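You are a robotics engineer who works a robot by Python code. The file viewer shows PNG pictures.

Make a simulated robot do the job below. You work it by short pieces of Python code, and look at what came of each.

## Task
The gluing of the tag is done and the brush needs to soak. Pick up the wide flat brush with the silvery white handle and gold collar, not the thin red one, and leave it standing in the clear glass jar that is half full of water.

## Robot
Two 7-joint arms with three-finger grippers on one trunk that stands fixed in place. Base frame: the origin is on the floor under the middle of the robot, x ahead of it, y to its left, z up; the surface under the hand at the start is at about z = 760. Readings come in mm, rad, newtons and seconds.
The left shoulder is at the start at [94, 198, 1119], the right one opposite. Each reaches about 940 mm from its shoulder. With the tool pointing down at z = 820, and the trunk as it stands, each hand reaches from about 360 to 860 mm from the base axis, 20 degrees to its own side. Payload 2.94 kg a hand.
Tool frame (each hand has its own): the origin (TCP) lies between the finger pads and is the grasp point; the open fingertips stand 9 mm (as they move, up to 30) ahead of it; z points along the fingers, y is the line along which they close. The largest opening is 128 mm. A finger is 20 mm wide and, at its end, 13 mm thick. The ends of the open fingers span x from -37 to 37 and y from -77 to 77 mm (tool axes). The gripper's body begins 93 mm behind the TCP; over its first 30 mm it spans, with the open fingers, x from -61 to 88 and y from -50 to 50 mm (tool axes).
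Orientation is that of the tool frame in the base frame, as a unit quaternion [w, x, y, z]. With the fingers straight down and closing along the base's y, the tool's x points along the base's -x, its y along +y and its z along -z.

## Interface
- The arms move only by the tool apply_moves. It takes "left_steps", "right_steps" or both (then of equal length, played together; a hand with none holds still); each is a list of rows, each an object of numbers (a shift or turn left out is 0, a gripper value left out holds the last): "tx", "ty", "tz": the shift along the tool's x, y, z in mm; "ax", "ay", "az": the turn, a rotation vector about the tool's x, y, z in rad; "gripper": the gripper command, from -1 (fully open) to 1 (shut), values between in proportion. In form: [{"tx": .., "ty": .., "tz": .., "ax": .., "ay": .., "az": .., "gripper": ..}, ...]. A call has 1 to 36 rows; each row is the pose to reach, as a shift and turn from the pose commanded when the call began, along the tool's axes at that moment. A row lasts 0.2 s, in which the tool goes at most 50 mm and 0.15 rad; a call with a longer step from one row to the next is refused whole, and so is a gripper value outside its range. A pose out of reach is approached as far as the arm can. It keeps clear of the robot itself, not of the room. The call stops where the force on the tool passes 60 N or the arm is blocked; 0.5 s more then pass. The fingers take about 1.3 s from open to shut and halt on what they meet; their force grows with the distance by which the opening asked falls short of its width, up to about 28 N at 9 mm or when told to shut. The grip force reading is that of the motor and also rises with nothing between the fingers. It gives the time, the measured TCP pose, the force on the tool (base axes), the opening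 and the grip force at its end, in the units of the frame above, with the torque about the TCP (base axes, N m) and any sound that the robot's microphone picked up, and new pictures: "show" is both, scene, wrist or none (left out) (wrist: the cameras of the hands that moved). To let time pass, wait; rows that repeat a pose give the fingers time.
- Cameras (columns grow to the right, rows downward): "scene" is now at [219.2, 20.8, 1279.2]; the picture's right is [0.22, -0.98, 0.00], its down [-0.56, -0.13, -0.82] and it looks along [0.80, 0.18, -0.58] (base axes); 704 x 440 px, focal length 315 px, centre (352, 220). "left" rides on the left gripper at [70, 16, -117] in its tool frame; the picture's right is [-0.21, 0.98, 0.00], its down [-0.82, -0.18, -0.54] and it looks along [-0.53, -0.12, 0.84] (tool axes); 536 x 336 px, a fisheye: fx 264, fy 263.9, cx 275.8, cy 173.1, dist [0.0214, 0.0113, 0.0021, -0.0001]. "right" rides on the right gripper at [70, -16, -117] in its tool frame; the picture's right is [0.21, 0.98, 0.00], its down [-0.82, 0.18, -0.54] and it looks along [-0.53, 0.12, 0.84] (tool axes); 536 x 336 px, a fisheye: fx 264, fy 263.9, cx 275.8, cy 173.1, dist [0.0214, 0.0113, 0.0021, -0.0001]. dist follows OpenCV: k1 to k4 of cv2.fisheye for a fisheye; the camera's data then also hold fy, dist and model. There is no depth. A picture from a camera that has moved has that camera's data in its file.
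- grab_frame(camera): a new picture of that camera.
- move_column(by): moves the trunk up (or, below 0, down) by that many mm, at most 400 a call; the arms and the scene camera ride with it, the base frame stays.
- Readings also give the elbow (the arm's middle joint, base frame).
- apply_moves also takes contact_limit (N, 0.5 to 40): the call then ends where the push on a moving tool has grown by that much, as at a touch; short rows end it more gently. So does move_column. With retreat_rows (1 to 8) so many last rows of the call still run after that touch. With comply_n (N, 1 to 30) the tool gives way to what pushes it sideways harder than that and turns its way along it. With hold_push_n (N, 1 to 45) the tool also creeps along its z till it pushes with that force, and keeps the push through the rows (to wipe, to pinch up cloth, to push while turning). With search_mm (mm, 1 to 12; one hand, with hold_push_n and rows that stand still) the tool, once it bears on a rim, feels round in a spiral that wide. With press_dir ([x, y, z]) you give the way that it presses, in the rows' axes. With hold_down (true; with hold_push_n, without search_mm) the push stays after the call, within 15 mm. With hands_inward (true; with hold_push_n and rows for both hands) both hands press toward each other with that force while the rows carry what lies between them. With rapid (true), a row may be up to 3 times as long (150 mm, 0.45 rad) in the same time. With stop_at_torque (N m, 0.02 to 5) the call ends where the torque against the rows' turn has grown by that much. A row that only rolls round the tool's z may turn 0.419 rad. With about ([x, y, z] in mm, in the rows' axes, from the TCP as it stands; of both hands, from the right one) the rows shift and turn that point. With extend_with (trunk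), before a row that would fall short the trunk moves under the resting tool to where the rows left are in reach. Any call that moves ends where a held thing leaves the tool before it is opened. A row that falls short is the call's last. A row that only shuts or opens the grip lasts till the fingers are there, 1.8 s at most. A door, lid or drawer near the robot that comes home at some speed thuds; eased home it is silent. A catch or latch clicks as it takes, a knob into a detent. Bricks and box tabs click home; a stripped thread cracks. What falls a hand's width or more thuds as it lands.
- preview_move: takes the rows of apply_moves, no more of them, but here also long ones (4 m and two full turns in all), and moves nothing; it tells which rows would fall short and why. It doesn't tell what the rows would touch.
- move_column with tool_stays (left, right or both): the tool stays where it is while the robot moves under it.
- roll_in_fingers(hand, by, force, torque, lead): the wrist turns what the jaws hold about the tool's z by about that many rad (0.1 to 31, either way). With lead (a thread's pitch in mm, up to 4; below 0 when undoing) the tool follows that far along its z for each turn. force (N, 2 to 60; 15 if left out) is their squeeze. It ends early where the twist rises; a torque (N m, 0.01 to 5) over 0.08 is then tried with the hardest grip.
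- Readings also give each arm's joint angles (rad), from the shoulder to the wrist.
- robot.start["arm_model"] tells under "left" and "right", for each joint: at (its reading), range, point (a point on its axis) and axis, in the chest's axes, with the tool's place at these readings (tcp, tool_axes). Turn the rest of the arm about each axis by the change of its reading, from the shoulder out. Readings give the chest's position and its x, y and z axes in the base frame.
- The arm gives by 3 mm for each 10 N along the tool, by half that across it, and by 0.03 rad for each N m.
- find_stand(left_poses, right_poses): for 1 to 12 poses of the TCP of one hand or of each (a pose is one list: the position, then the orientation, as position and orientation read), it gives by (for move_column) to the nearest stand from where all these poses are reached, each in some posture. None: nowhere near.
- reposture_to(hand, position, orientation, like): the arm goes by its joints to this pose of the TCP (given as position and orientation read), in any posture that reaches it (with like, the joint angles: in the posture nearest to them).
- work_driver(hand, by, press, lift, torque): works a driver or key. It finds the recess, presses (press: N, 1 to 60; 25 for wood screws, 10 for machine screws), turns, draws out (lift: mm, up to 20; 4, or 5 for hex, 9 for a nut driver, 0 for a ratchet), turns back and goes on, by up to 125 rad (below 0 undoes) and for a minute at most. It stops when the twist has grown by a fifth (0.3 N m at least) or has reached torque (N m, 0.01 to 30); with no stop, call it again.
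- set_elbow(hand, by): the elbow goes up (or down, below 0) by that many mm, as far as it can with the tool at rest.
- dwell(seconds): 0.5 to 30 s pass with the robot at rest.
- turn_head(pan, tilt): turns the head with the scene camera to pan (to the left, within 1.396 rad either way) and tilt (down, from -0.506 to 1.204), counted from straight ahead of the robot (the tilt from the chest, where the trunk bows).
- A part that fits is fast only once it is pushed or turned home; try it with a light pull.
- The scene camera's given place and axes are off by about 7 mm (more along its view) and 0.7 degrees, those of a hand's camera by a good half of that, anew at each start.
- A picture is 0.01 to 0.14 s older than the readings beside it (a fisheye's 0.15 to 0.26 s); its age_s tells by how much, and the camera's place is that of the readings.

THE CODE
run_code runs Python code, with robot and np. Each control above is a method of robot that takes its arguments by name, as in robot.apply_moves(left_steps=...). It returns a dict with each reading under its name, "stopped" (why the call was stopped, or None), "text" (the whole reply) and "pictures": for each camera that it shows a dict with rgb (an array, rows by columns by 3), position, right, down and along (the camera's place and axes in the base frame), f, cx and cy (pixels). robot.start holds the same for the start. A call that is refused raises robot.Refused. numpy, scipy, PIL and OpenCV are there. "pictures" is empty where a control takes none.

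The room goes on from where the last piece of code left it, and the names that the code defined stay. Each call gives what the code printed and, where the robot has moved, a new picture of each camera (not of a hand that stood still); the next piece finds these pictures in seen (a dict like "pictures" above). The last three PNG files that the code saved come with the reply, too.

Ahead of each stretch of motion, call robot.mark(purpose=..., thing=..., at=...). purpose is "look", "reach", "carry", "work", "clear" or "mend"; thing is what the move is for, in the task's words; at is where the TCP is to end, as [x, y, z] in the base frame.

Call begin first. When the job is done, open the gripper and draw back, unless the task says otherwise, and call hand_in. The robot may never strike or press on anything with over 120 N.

Request:
begin()

```text
The code runs in /workdir/runs/start0.
clock: 0.0
left_position: [439.9, 386.0, 1153.2]
left_orientation: [-0.001, 0.0, 1.0, -0.001]
left_wrist_force: [0.2, -0.7, -0.6]
left_torque: [0.02, 0.0, 0.02]
left_grip_width: 128.0
left_grip_force: 0.1
left_joint angles: [0.52, 1.899, 0.632, 1.824, 2.023, -2.011, 0.604]
left_elbow: [179.0, 534.8, 1236.8]
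right_position: [654.0, -129.8, 1166.1]
right_orientation: [0.001, 0.0, 1.0, 0.0]
right_wrist_force: [-0.5, -0.2, 1.5]
right_torque: [-0.01, 0.02, -0.01]
right_grip_width: 128.0
right_grip_force: 0.0
right_joint angles: [2.323, 1.021, -1.101, 1.271, -1.391, 2.011, -2.299]
right_elbow: [429.1, -334.4, 1258.7]
trunk travel left (down, up): [-338.0, 209.0]
chest position: [66.8, 0.1, 1134.1]
chest axes: [[0.842, 0.0, -0.5395], [0.0, 1.0, 0.0], [0.5395, 0.0, 0.842]]
head pan, tilt: [0.222, 0.616]
at 0 s; pictures: scene, right, left
```

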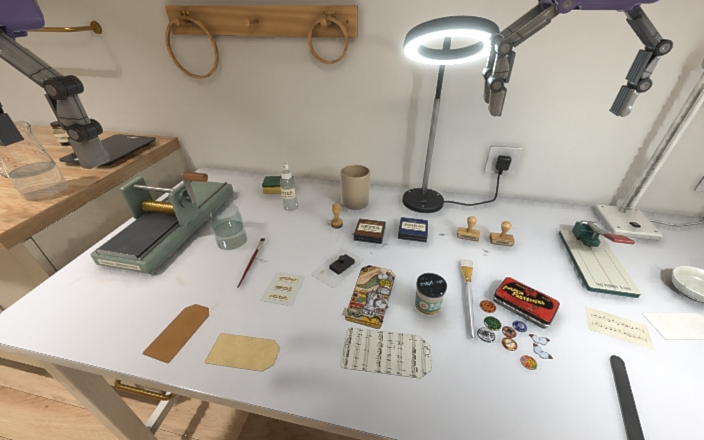

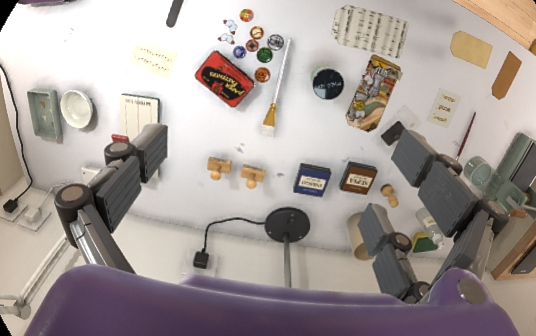

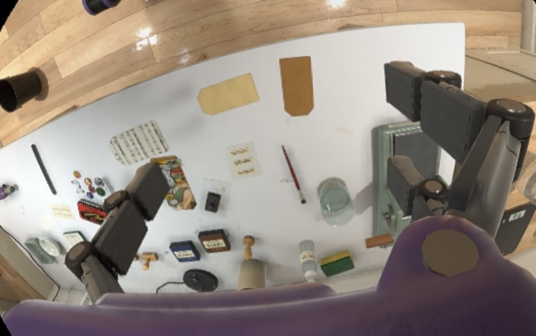

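```python
import numpy as np, cv2
from PIL import Image
from scipy.spatial.transform import Rotation as Rot
print(robot.start.keys())
P=robot.start['pictures']
for k,v in P.items():
    print(k,{a:b for a,b in v.items() if a!='rgb'})
def crop(p,box,s,name):
    im=Image.fromarray(p['rgb']).crop(box); im=im.resize((im.width*s,im.height*s),Image.BICUBIC); im.save(name)
crop(P['scene'],(0,0,704,440),2,'a.png')
crop(P['right'],(0,0,536,336),3,'b.png')
crop(P['left'],(0,0,536,336),3,'c.png')
print(robot.start['arm_model'])
```

```text
dict_keys(['stopped', 'text', 'clock', 'left_position', 'left_orientation', 'left_wrist_force', 'left_torque', 'left_grip_width', 'left_grip_force', 'left_joint angles', 'left_elbow', 'right_position', 'right_orientation', 'right_wrist_force', 'right_torque', 'right_grip_width', 'right_grip_force', 'right_joint angles', 'right_elbow', 'trunk travel left (down, up)', 'chest position', 'chest axes', 'head pan, tilt', 'pictures', 'arm_model'])
scene {'position': array([ 219.2,   20.8, 1279.2]), 'right': array([ 0.219 , -0.9757,  0.    ]), 'down': array([-0.5632, -0.1264, -0.8166]), 'along': array([ 0.7967,  0.1788, -0.5773]), 'f': 315.3, 'cx': 352.0, 'cy': 220.0, 'age_s': 0.022}
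right {'position': array([ 583.3, -144.9, 1284.5]), 'right': array([-2.152e-01,  9.766e-01, -8.000e-04]), 'down': array([0.8205, 0.1812, 0.5422]), 'along': array([ 0.5297,  0.116 , -0.8402]), 'f': 264.0, 'cx': 275.8, 'cy': 173.1, 'fy': 263.9, 'dist': array([ 0.0214,  0.0113,  0.0021, -0.0001]), 'model': 'fisheye', 'age_s': 0.196}
left {'position': array([ 369.4,  403.1, 1268.9]), 'right': array([2.125e-01, 9.772e-01, 3.000e-04]), 'down': array([ 0.8221, -0.179 ,  0.5404]), 'along': array([ 0.5282, -0.1146, -0.8414]), 'f': 264.0, 'cx': 275.8, 'cy': 173.1, 'fy': 263.9, 'dist': array([ 0.0214,  0.0113,  0.0021, -0.0001]), 'model': 'fisheye', 'age_s': 0.237}
{'left': {'at': [0.52046, 1.89927, 0.63111, 1.82404, 2.02301, -2.0101, 0.60423], 'range': [[-1.15192, 2.96706], [-0.40143, 2.56563], [-2.56563, 2.56563], [0.03491, 2.51327], [-2.86234, 2.86234], [-2.00713, 2.00713], [-3.00197, 3.00197]], 'point': [[20.0, 125.6, 0.0], [30.7, 197.7, 2.7], [29.2, 301.2, 37.6], [38.3, 533.7, 146.0], [83.8, 504.9, 244.1], [174.7, 387.4, 417.7], [204.4, 387.4, 371.4]], 'axis': [[0.0, -0.9553, -0.2955], [0.8676, -0.1469, 0.475], [0.0142, -0.9476, -0.3191], [0.9132, 0.1422, -0.3819], [-0.3978, 0.5142, -0.7598], [-0.4784, -0.8229, -0.3065], [-0.5394, 0.0, 0.8421]], 'slides': [False, False, False, False, False, False, False], 'tcp': [303.1, 387.4, 217.3], 'tool_axes': [[-0.8421, 0.0, -0.5394], [0.0, 1.0, 0.0], [0.5394, 0.0, -0.8421]]}, 'right': {'at': [2.32356, 1.02084, -1.1006, 1.2699, -1.39068, 2.00992, -2.29808], 'range': [[-1.15192, 2.96706], [-0.40143, 2.56563], [-2.56563, 2.56563], [0.03491, 2.51327], [-2.86234, 2.86234], [-2.00713, 2.00713], [-3.00197, 3.00197]], 'point': [[20.0, -125.6, 0.0], [35.7, -187.9, 34.7], [95.6, -240.1, 109.6], [239.1, -335.3, 300.0], [284.1, -284.9, 389.2], [347.3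, -130.4, 545.3], [377.0, -130.4, 499.0]], 'axis': [[0.0, -0.9553, 0.2955], [0.6837, -0.2157, -0.6972], [0.5483, -0.4787, 0.6857], [-0.8277, -0.1934, 0.5268], [0.2767, 0.6761, 0.6829], [-0.6286, 0.6649, -0.4036], [0.5402, 0.0, -0.8415]], 'slides': [False, False, False, False, False, False, False], 'tcp': [475.9, -130.4, 345.0], 'tool_axes': [[-0.8415, 0.0, -0.5402], [0.0, 1.0, 0.0], [0.5402, 0.0, -0.8415]]}}
at 0 s; pictures: a.png, b.png, c.png
```

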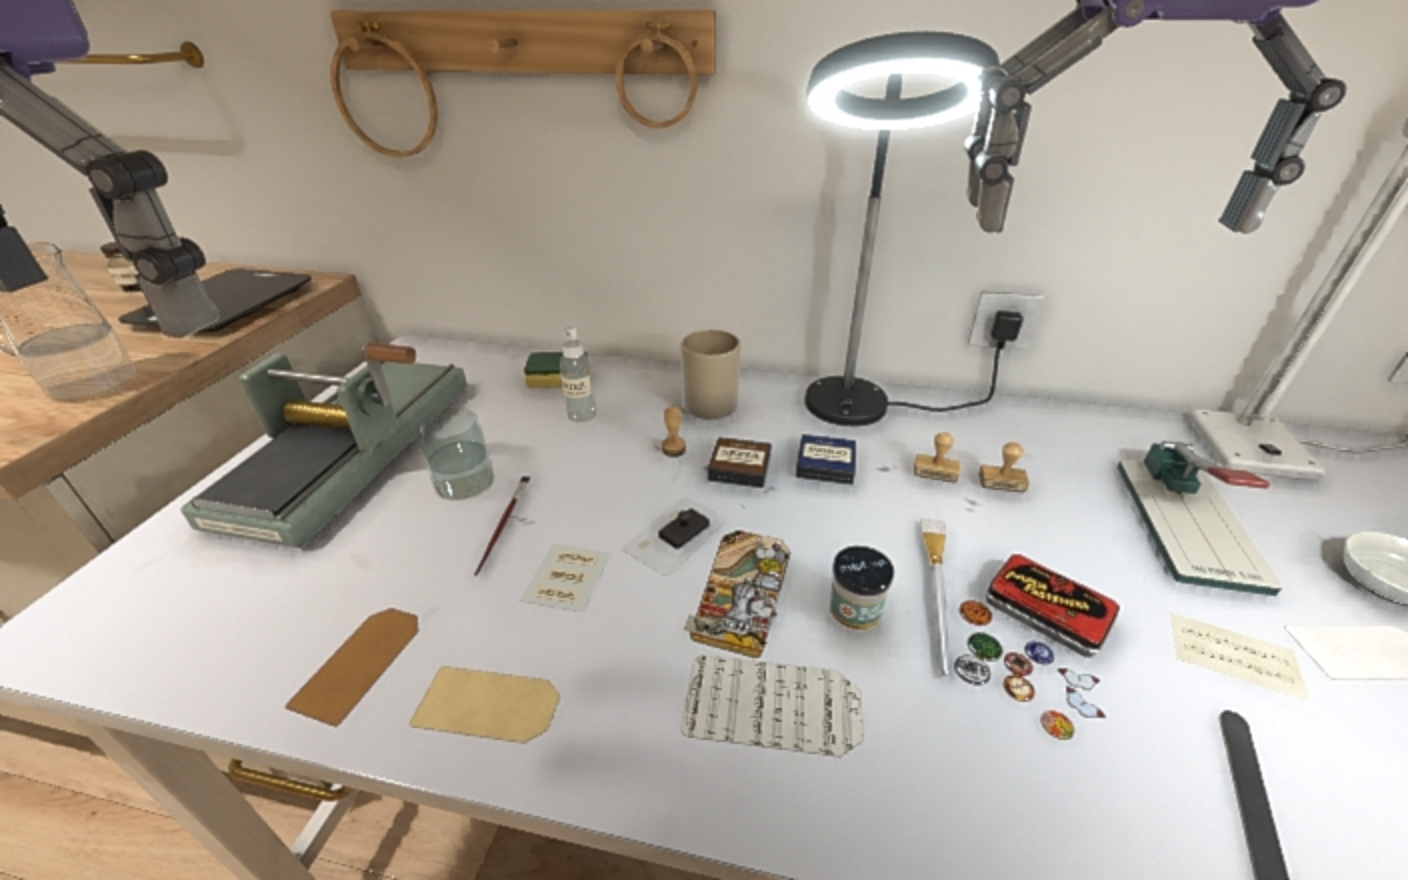

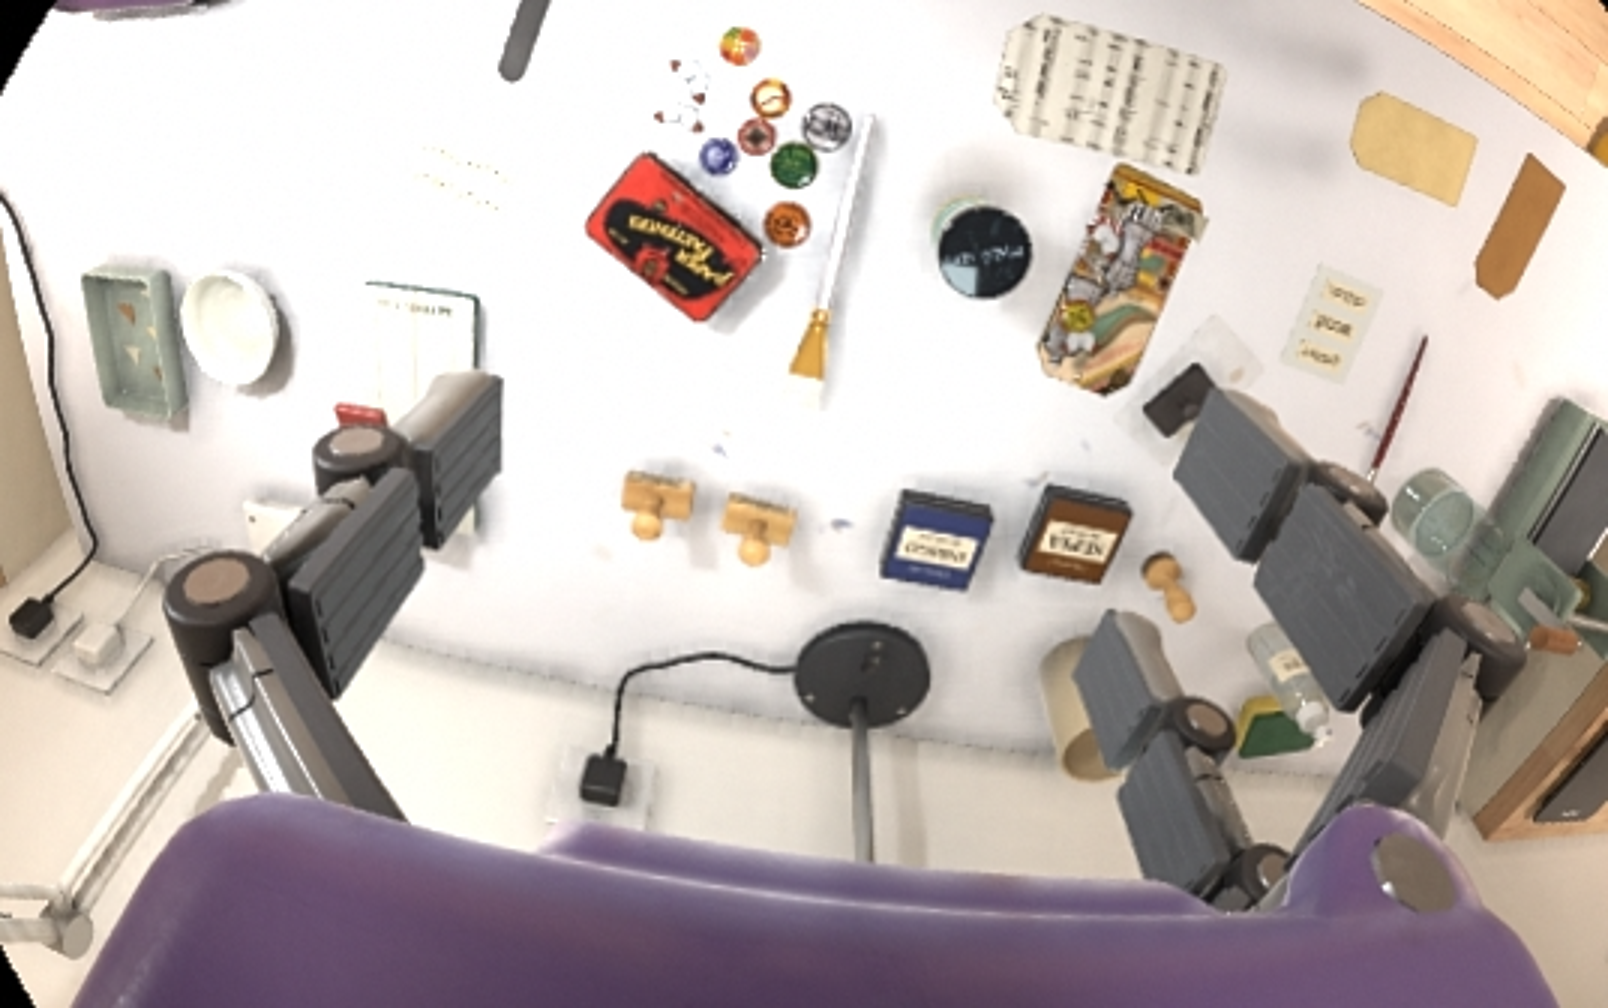

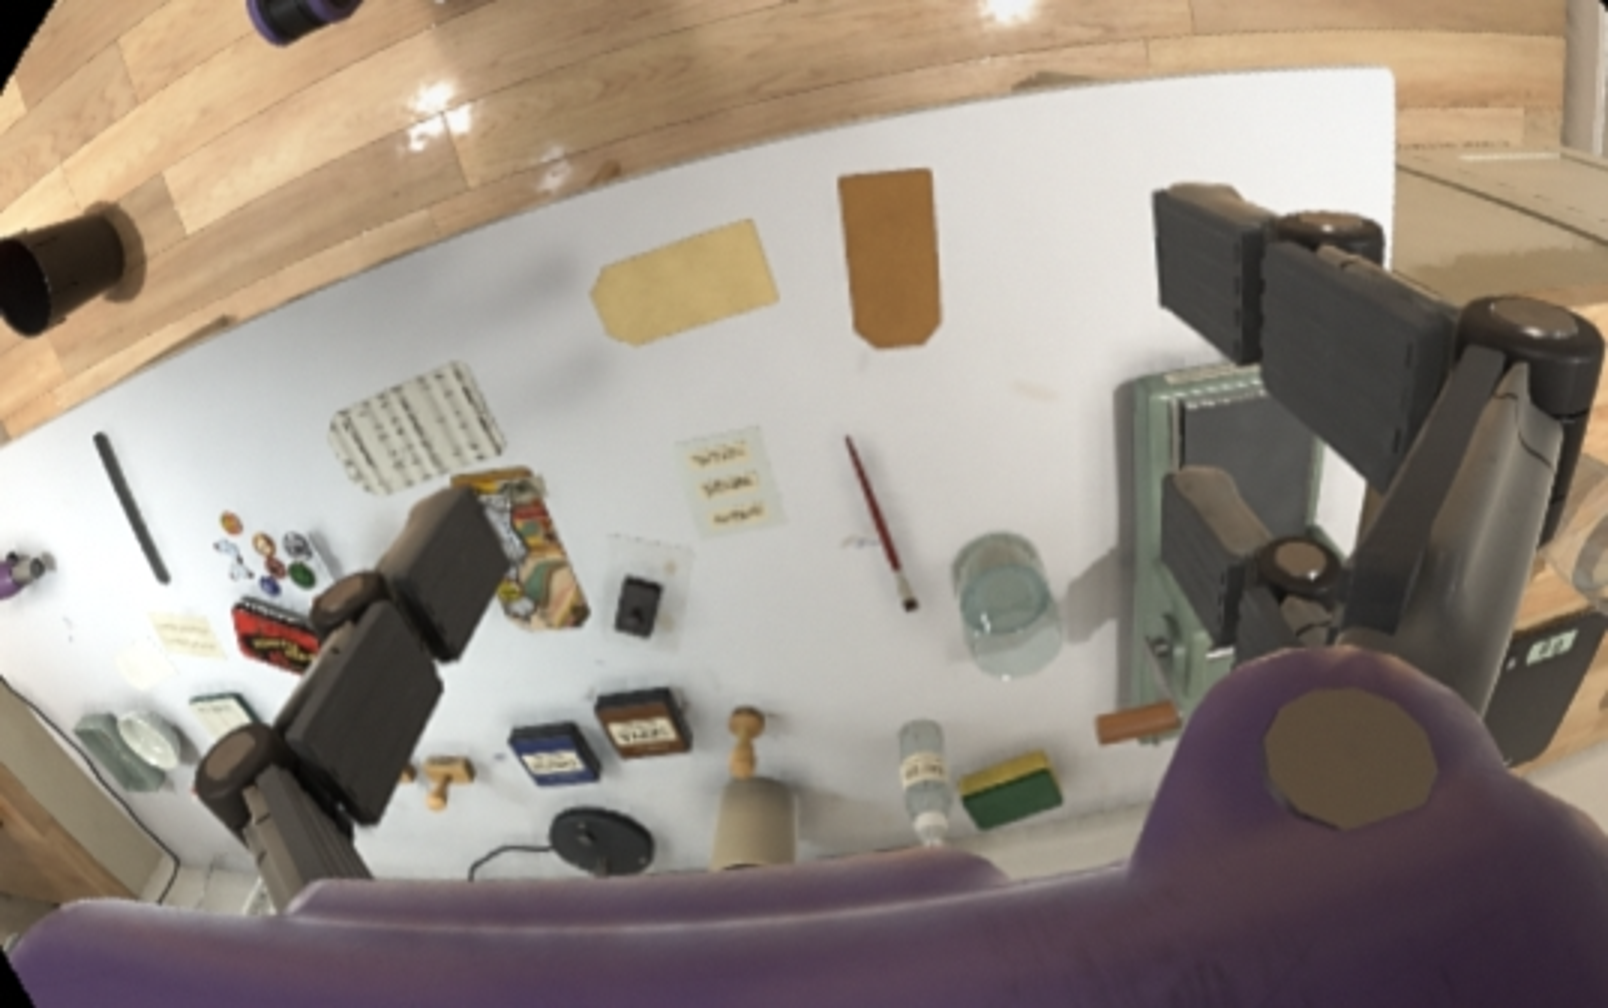

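```python
def ray(p,u,v):
    if p.get('model')=='fisheye':
        K=np.array([[p['f'],0,p['cx']],[0,p['fy'],p['cy']],[0,0,1.]])
        x,y=cv2.fisheye.undistortPoints(np.array([[[u,v]]],float),K,np.array(p['dist'],float))[0,0]
    else:
        x,y=(u-p['cx'])/p['f'],(v-p['cy'])/p['f']
    d=x*np.array(p['right'])+y*np.array(p['down'])+np.array(p['along'])
    return np.array(p['position'],float),d/np.linalg.norm(d)
def onz(p,u,v,z=760):
    o,d=ray(p,u,v); return o+d*(z-o[2])/d[2]
def proj(p,X):
    d=np.array(X,float)-p['position']; c=np.array([d@p['right'],d@p['down'],d@p['along']])
    if p.get('model')=='fisheye':
        r=np.hypot(c[0],c[1]); th=np.arctan2(r,c[2]); k=p['dist']
        td=th*(1+k[0]*th**2+k[1]*th**4+k[2]*th**6+k[3]*th**8)
        return np.array([p['cx']+p['f']*td*c[0]/r,p['cy']+p['fy']*td*c[1]/r])
    return np.array([p['cx']+p['f']*c[0]/c[2],p['cy']+p['f']*c[1]/c[2]])
def tri(*obs):
    A=np.zeros((3,3));b=np.zeros(3);rs=[]
    for p,u,v in obs:
        o,d=ray(p,u,v);M=np.eye(3)-np.outer(d,d);A+=M;b+=M@o;rs.append((o,M))
    X=np.linalg.solve(A,b);return X,[round(float(np.linalg.norm(M@(X-o))),1) for o,M in rs]
np.set_printoptions(precision=3,suppress=True)
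S,Rr,L=P['scene'],P['right'],P['left']
crop(S,(440,245,560,375),8,'a.png')
crop(S,(170,160,290,270),9,'b.png')
crop(L,(280,150,400,260),9,'c.png')
print(onz(S,473,337,765),onz(S,466.5,260,765))
print(onz(Rr,289.5,38,765),onz(Rr,268,135,765))
print(tri((S,473,337),(Rr,289.5,38)))
print(tri((S,466.5,260),(Rr,268,135)))
print('red tip',tri((S,237.5,287.5),(Rr,475,112),(L,282.7,145.3)))
print('button',tri((S,528.5,362),(Rr,246.5,15),(L,77,174)))
print('tag',tri((S,143,354),(L,310.5,56)),tri((S,205,362),(L,250.5,73),(Rr,492,45.5)))
```

```text
[ 611.576 -120.869  765.   ] [ 826.954 -123.86   765.   ]
[ 610.359 -113.03   765.   ] [ 818.935 -110.637  765.   ]
(array([ 608.641, -116.357,  770.93 ]), [3.3, 3.3])
(array([ 808.597, -115.487,  782.996]), [4.1, 4.1])
red tip (array([626.754, 365.5  , 763.525]), [2.0, 4.6, 5.7])
button (array([ 578.399, -204.89 ,  765.41 ]), [4.7, 6.7, 6.4])
tag (array([447.898, 452.379, 762.875]), [1.6, 1.6]) (array([461.022, 336.699, 759.642]), [1.1, 5.5, 4.9])
at 0 s; pictures: a.png, b.png, c.png
```

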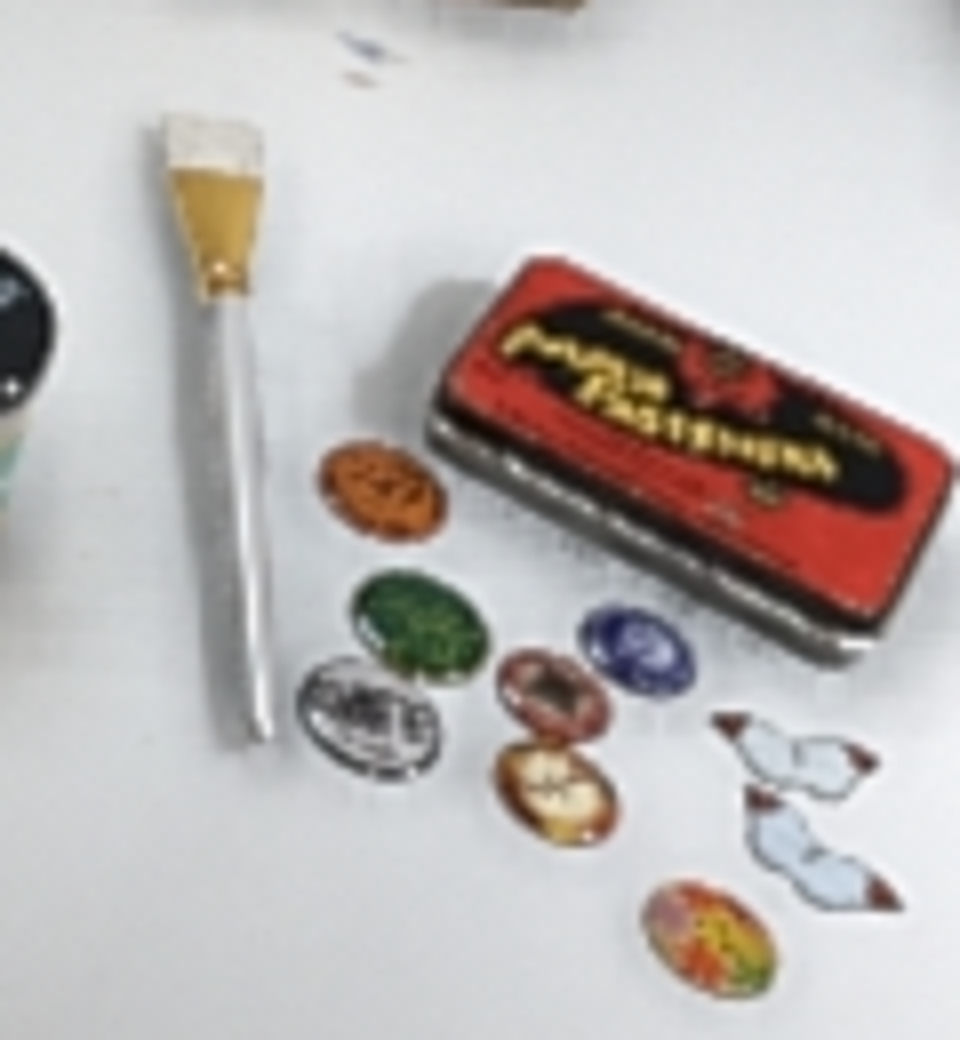

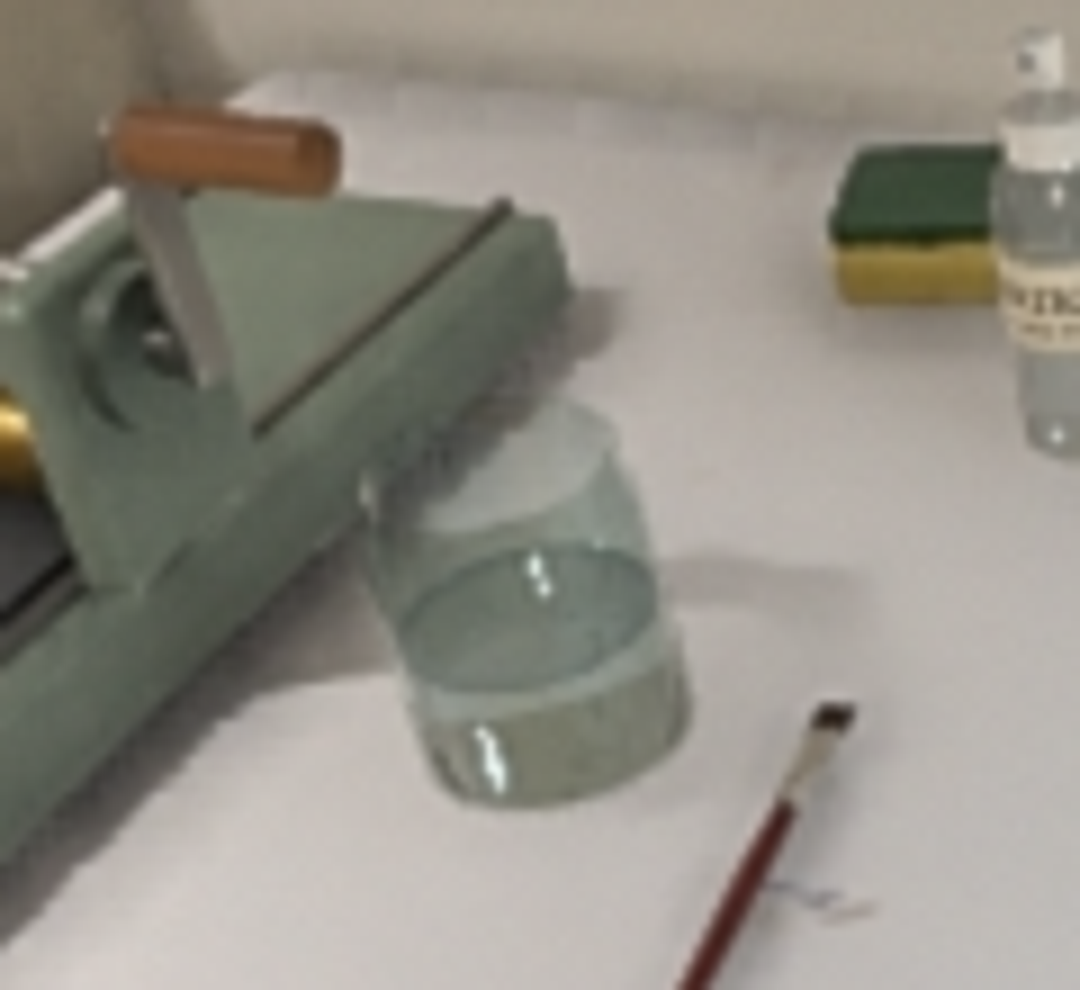

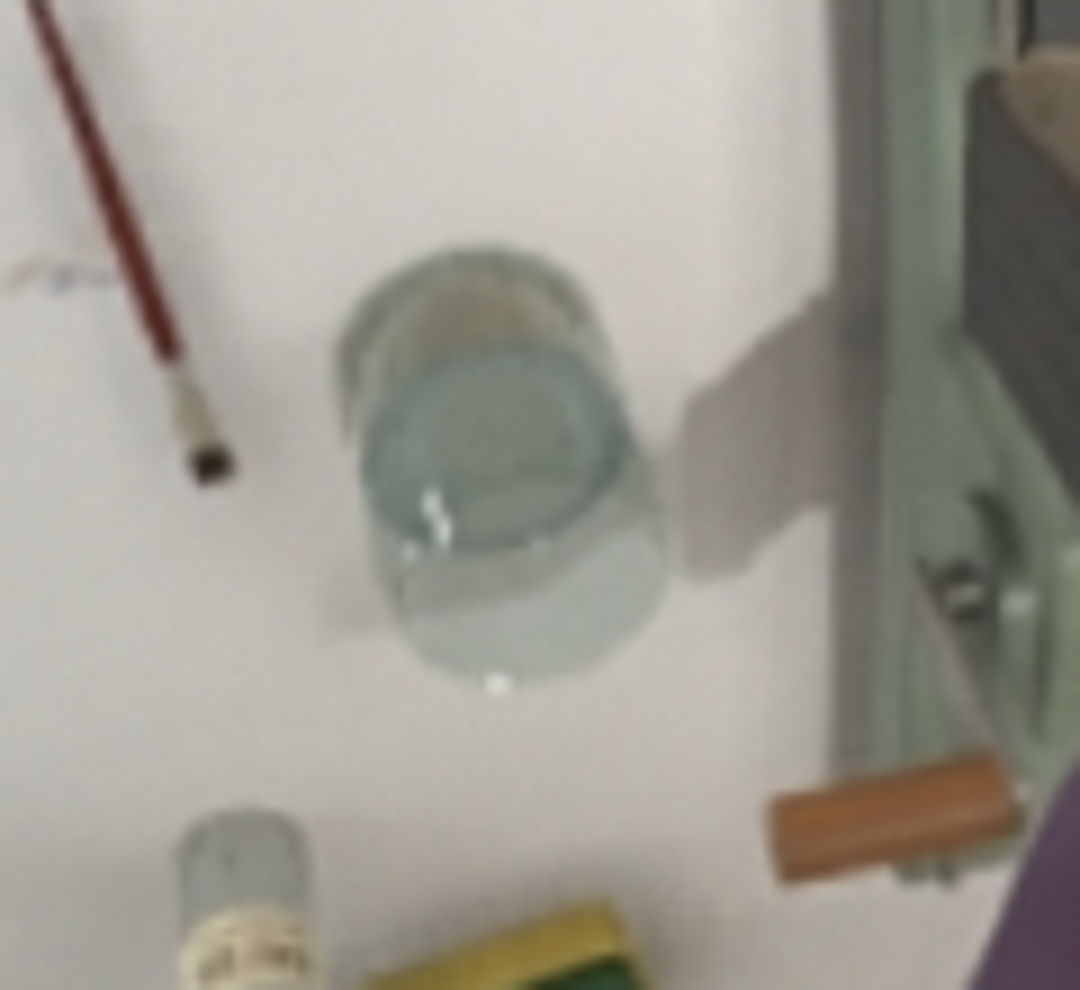

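```python
def avg(cam,n=6):
    fr=[robot.grab_frame(camera=cam)['pictures'][cam] for i in range(n)]
    p=dict(fr[-1]); p['rgb']=np.mean([f['rgb'].astype(float) for f in fr],0).round().astype(np.uint8); return p
S,Rr,L=avg('scene'),avg('right'),avg('left')
def cpx(box,s,x,y): return (box[0]+(x+.5)/s-.5, box[1]+(y+.5)/s-.5)
bs=(170,160);bl=(280,150)
print('water',tri((S,*cpx(bs,9,528,621)),(L,*cpx(bl,9,497,447))))
print('rim',tri((S,*cpx(bs,9,490,463)),(L,*cpx(bl,9,531,580))))
print('crank',tri((S,*cpx(bs,9,320,158)),(L,*cpx(bl,9,776,843))))
print('red tip',tri((S,*cpx(bs,9,832,715)),(L,*cpx(bl,9,210,462))))
def ov(p,box,s,name,curves=(),gain=1):
    a=p['rgb'][box[1]:box[3],box[0]:box[2]].astype(float)
    if gain!=1: a=(a-a.mean())*gain+128
    a=cv2.resize(np.clip(a,0,255).astype(np.uint8),None,fx=s,fy=s,interpolation=cv2.INTER_CUBIC)
    for c in curves:
        for X in c:
            q=(proj(p,X)-np.array(box[:2])+.5)*s-.5
            cv2.circle(a,(int(round(q[0])),int(round(q[1]))),2,(255,0,0),-1)
    Image.fromarray(a).save(name)
def circ(c,r,n=40): return [np.array(c)+r*np.array([np.cos(t),np.sin(t),0]) for t in np.linspace(0,2*np.pi,n,endpoint=False)]
ov(S,(195,190,265,260),14,'a.png',gain=2)
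ov(L,(300,165,370,235),14,'b.png',gain=2.5)
ov(Rr,(450,140,520,210),14,'c.png',gain=2)
```

```text
water (array([755.676, 454.427, 812.804]), [3.2, 3.2])
rim (array([756.143, 453.379, 863.481]), [4.0, 4.0])
crank (array([776.08 , 493.318, 938.677]), [3.5, 3.5])
red tip (array([775.215, 381.204, 776.22 ]), [4.4, 4.4])
at 0 s; pictures: a.png, b.png, c.png
```

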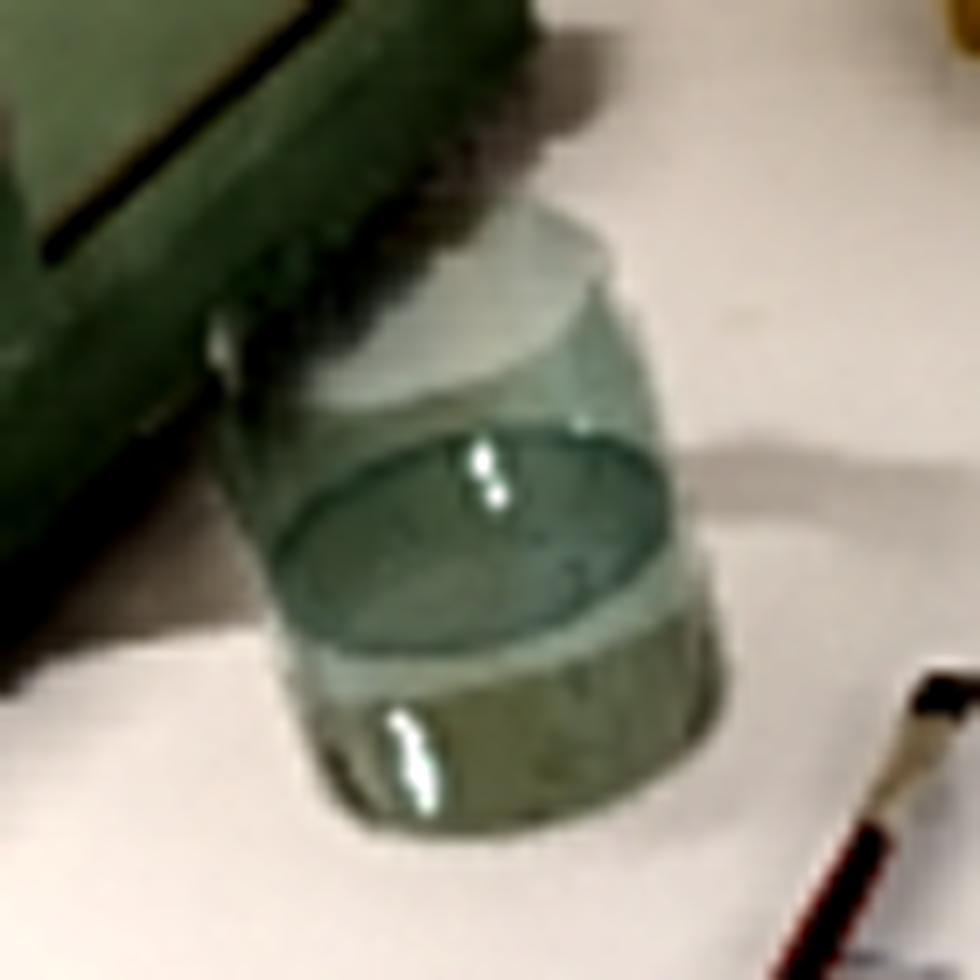

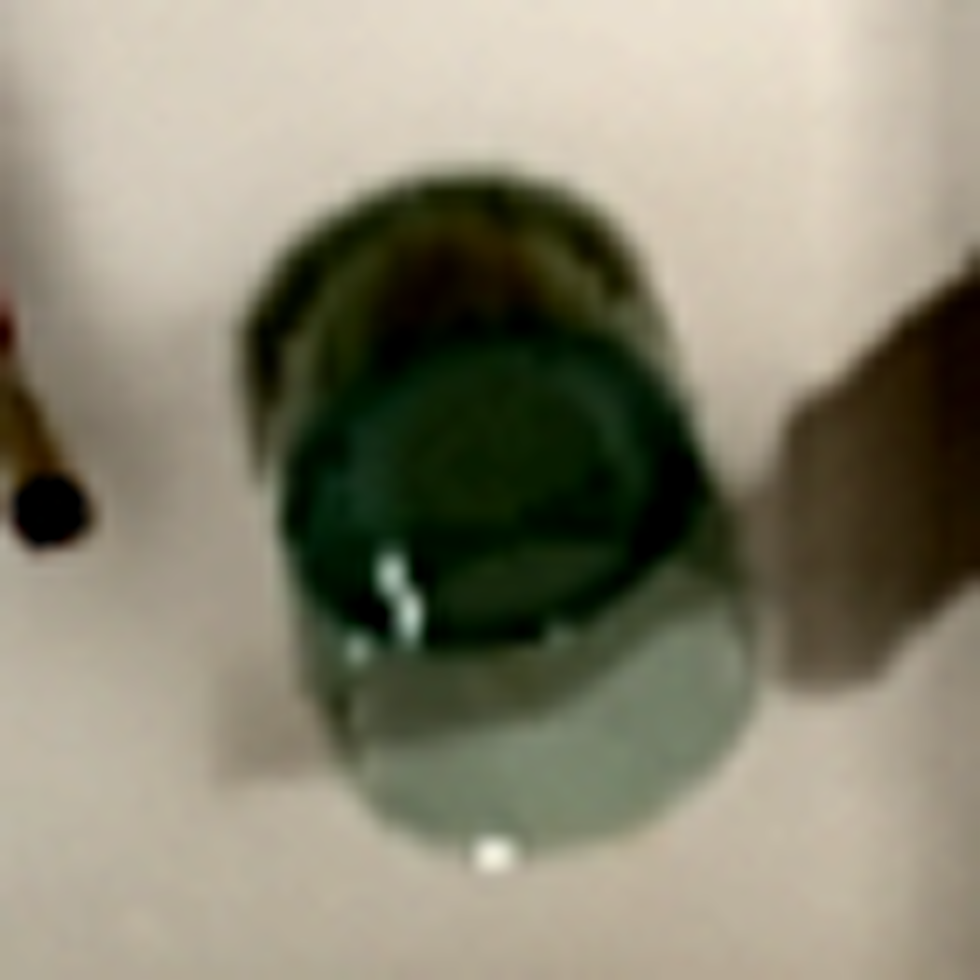

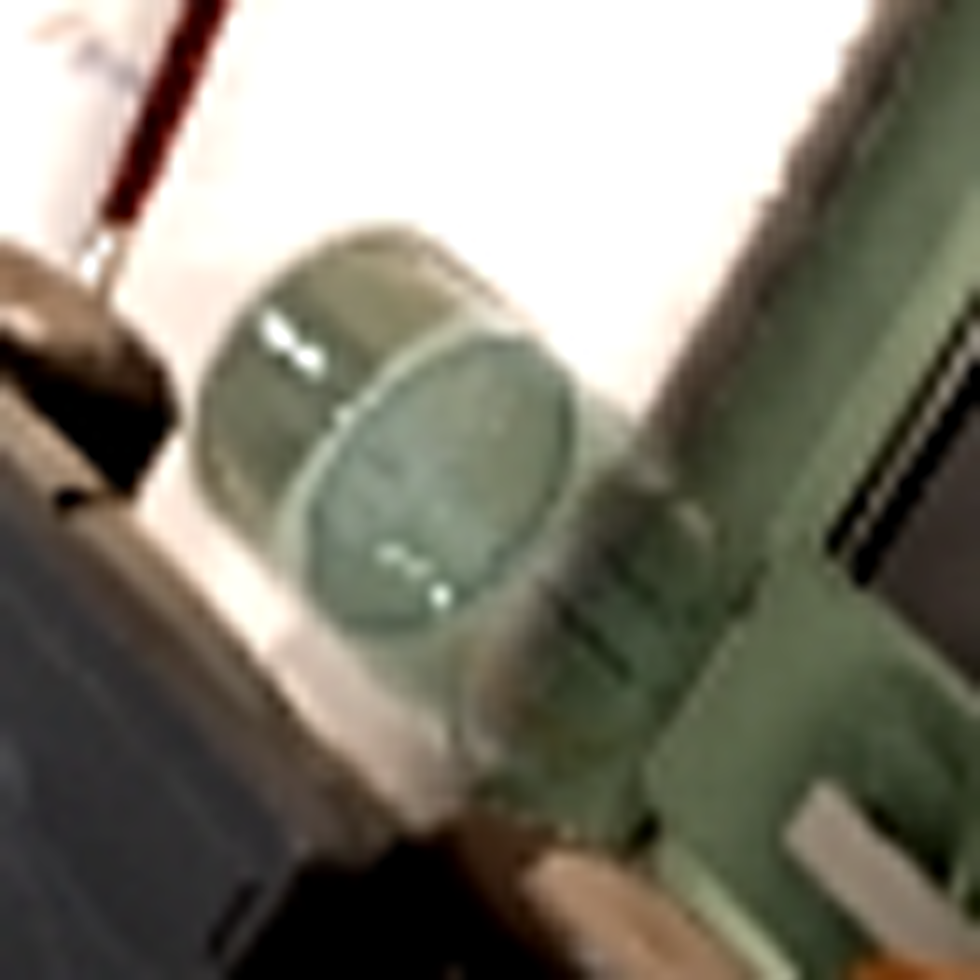

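```python
def Q(R): 
    q=Rot.from_matrix(R).as_quat(); return [q[3],q[0],q[1],q[2]]
def RM(q): return Rot.from_quat([q[1],q[2],q[3],q[0]]).as_matrix()
Rdown=np.diag([-1.,1,-1])
def Rjar(phi,lean=0,pitch=0):
    phi,lean,pitch=np.radians([phi,lean,pitch])
    z=np.array([np.cos(phi),np.sin(phi),0]);x=np.array([0,0,1.]);y=np.cross(z,x)
    R=np.c_[x,y,z]
    return R@Rot.from_rotvec([0,-pitch,0]).as_matrix()@Rot.from_rotvec([0,0,lean]).as_matrix()
print(Rjar(50,20,10))
J=np.array([758,455,766.])
for phi in (35,45,55,65,80):
  for pitch in (0,10):
    R0=Rjar(phi,0,pitch);R1=Rjar(phi,22,pitch)
    off=np.array([-155,0,25.])
    p0=J+[0,0,115]-R0@off; p1=J-20*R0[:,1]-R1@off
    r=robot.find_stand(right_poses=[[665,-113,790]+Q(Rdown),list(p0)+Q(R0),list(p1)+Q(R1)])
    print(phi,pitch,p0,p1,r['text'])
for n,(u,v) in dict(silver=(827,127),green=(794,164),orange=(787,224),tin=(765,258),pot=(985,252),ferr0=(820,310),ferr1=(806,376)).items():
    print(n,onz(Rr,(u+.5)/3-.5,(v+.5)/3-.5,{'pot':815,'tin':780}.get(n,764)))
print('pot top',tri((S,431.5,284.5),(Rr,328,83.7)))
print('lamp base',onz(S,423,199,775))
ov(Rr,(230,20,350,145),8,'a.png')
```

```text
[[ 0.367  0.682  0.633]
 [-0.095 -0.65   0.754]
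 [ 0.925 -0.337 -0.174]]
35 0 [ 737.521  440.661 1036.   ] [759.354 409.48  909.713] by: -100.0
35 10 [ 759.88   456.317 1037.986] [780.107 424.012 911.871] by: None
45 0 [ 740.322  437.322 1036.   ] [767.238 410.407 909.713] by: -200.0
45 10 [ 759.623  456.623 1037.986] [785.152 428.322 911.871] by: -100.0
55 0 [ 743.661  434.521 1036.   ] [774.841 412.689 909.713] by: -100.0
55 10 [ 759.317  456.88  1037.986] [789.373 433.442 911.871] by: -200.0
65 0 [ 747.435  432.342 1036.   ] [781.932 416.256 909.713] by: -200.0
65 10 [ 758.97   457.08  1037.986] [792.639 439.217 911.871] by: None
80 0 [ 753.659  430.38  1036.   ] [791.145 423.77  909.713] by: None
80 10 [ 758.399  457.26  1037.986] [795.544 448.721 911.871] by: None
silver [ 623.942 -137.277  764.   ]
green [ 651.955 -152.67   764.   ]
orange [ 692.117 -149.063  764.   ]
tin [ 713.78  -158.374  780.   ]
pot [670.931 -29.342 815.   ]
ferr0 [ 746.263 -115.282  764.   ]
ferr1 [ 796.302 -114.612  764.   ]
pot top (array([667.839, -34.126, 827.231]), [1.9, 1.9])
lamp base [1071.11   -10.529  775.   ]
at 0 s; pictures: scene, a.png
```

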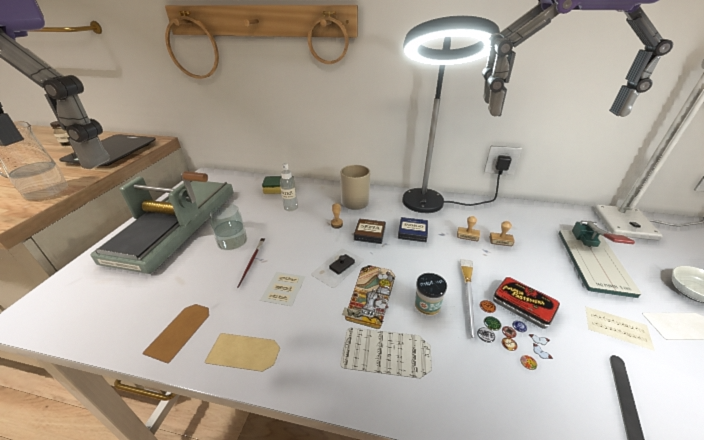

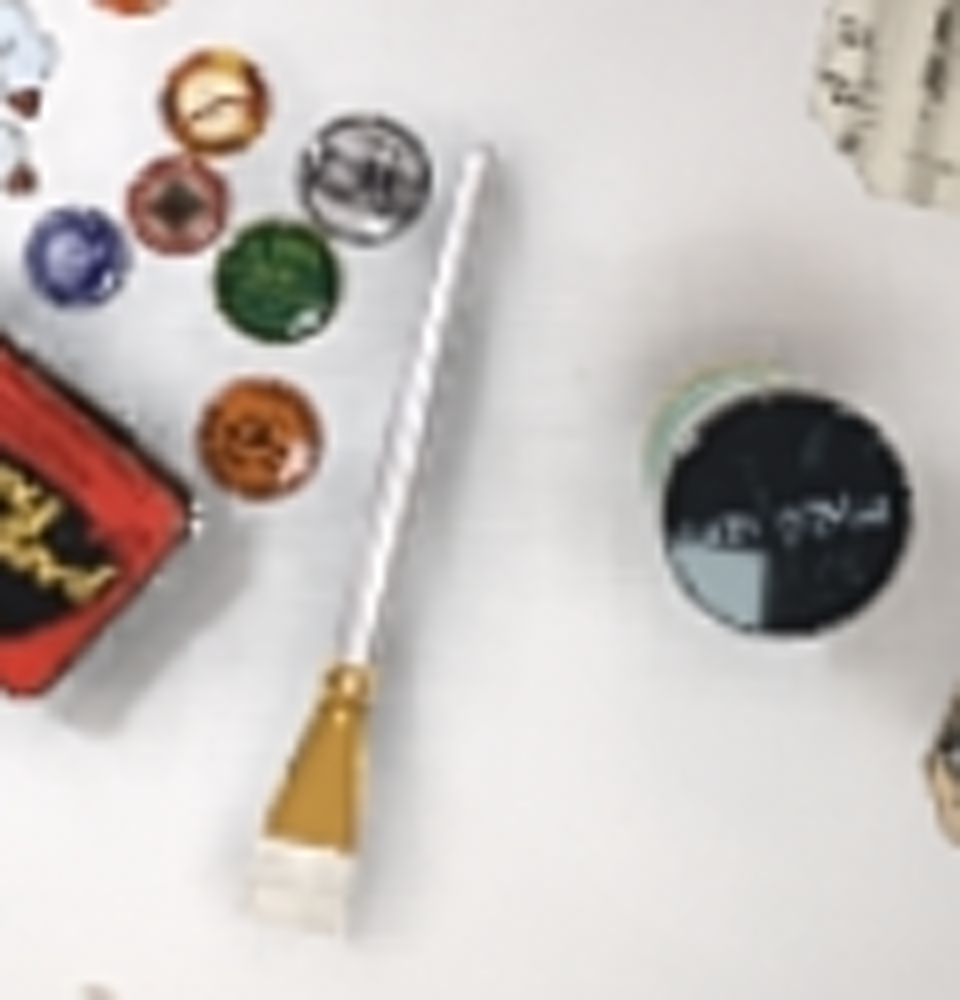

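```python
off=np.array([-155,0,25.])
print('L grasp',robot.find_stand(left_poses=[[665,-113,790]+Q(Rdown)])['text'])
print('R grasp',robot.find_stand(right_poses=[[665,-113,790]+Q(Rdown)])['text'])
for phi in (15,25,35,45,55,65):
  for pitch in (0,10):
    R0=Rjar(phi,0,pitch);R1=Rjar(phi,22,pitch)
    p0=J+[0,0,115]-R0@off; p1=J-20*R0[:,1]-R1@off
    out=[]
    for h in ('left','right'):
      for p,R in ((p0,R0),(p1,R1)):
        out.append(robot.find_stand(**{h+'_poses':[list(p)+Q(R)]})['text'])
    print(phi,pitch,out)
```

```text
L grasp by: 0.0
R grasp by: 0.0
15 0 ['by: 0.0', 'by: 0.0', 'by: None', 'by: None']
15 10 ['by: 0.0', 'by: 0.0', 'by: None', 'by: None']
25 0 ['by: 0.0', 'by: 0.0', 'by: None', 'by: -100.0']
25 10 ['by: 0.0', 'by: 0.0', 'by: None', 'by: None']
35 0 ['by: 0.0', 'by: 0.0', 'by: -100.0', 'by: -200.0']
35 10 ['by: 0.0', 'by: 0.0', 'by: None', 'by: -300.0']
45 0 ['by: 0.0', 'by: 0.0', 'by: -200.0', 'by: -300.0']
45 10 ['by: 0.0', 'by: 0.0', 'by: -100.0', 'by: -300.0']
55 0 ['by: 0.0', 'by: -100.0', 'by: -100.0', 'by: -300.0']
55 10 ['by: 0.0', 'by: -100.0', 'by: -200.0', 'by: -300.0']
65 0 ['by: 0.0', 'by: -200.0', 'by: -200.0', 'by: -300.0']
65 10 ['by: -100.0', 'by: -200.0', 'by: None', 'by: -300.0']
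at 0 s; pictures: scene
```

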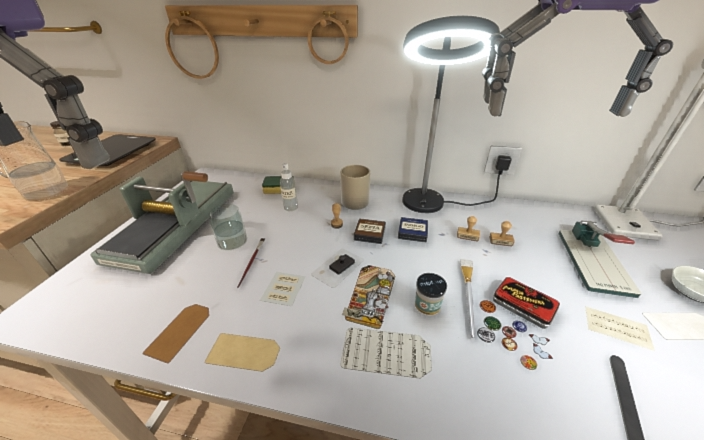

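```python
st=robot.start
cur={h:(np.array(st[h+'_position'],float),RM(st[h+'_orientation'])) for h in ('left','right')}
def row(h,p,R,g=None):
    p0,R0=cur[h]; t=R0.T@(np.array(p,float)-p0); a=Rot.from_matrix(R0.T@R).as_rotvec()
    d=dict(tx=float(t[0]),ty=float(t[1]),tz=float(t[2]),ax=float(a[0]),ay=float(a[1]),az=float(a[2]))
    if g is not None: d['gripper']=float(g)
    return d
def slerp(Ra,Rb,s): return Ra@Rot.from_rotvec(s*Rot.from_matrix(Ra.T@Rb).as_rotvec()).as_matrix()
for phi,pitch in ((30,10),(40,10),(45,15)):
    R0=Rjar(phi,0,pitch);R1=Rjar(phi,20,pitch)
    p0=J+[0,0,120]-R0@off; p1=J-20*R0[:,1]-R1@off
    W=[([620,-60,900],Rdown),([665,-113,840],Rdown),([665,-113,790],Rdown),([665,-113,900],Rdown),([680,150,1020],slerp(Rdown,R0,.5)),(p0,R0),(p1,R1),(p1-100*R1[:,2],R1)]
    for withR in (False,True):
        kw=dict(left_steps=[row('left',*w) for w in W])
        if withR: kw['right_steps']=[row('right',[600,-330,1166],Rdown)]*len(W)
        r=robot.preview_move(**kw); print(phi,pitch,withR,r['text'],'\n')
```

```text
30 10 False left hand would fall short: row 1, 2, 3, 4, 5, 6, 7, 8 (row 1: joint 2 at its end (1 is at the shoulder); short by 209.0 mm and 0.0 rad; another posture of the arm reaches the last pose; with extend_with the robot looks for a place from which the rows are in reach) 

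30 10 True left hand would fall short: row 1, 2, 3, 4, 5, 6, 7, 8 (row 1: joint 2 at its end (1 is at the shoulder); short by 209.0 mm and 0.0 rad; another posture of the arm reaches the last pose; with extend_with the robot looks for a place from which the rows are in reach) 

40 10 False left hand would fall short: row 1, 2, 3, 4, 5, 6, 7, 8 (row 1: joint 2 at its end (1 is at the shoulder); short by 209.0 mm and 0.0 rad; another posture of the arm reaches the last pose; with extend_with the robot looks for a place from which the rows are in reach) 

40 10 True left hand would fall short: row 1, 2, 3, 4, 5, 6, 7, 8 (row 1: joint 2 at its end (1 is at the shoulder); short by 209.0 mm and 0.0 rad; another posture of the arm reaches the last pose; with extend_with the robot looks for a place from which the rows are in reach) 

45 15 False left hand would fall short: row 1, 2, 3, 4, 5, 6, 7, 8 (row 1: joint 2 at its end (1 is at the shoulder); short by 209.0 mm and 0.0 rad; another posture of the arm reaches the last pose; with extend_with the robot looks for a place from which the rows are in reach) 

45 15 True left hand would fall short: row 1, 2, 3, 4, 5, 6, 7, 8 (row 1: joint 2 at its end (1 is at the shoulder); short by 209.0 mm and 0.0 rad; another posture of the arm reaches the last pose; with extend_with the robot looks for a place from which the rows are in reach)
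at 0 s; pictures: scene
```

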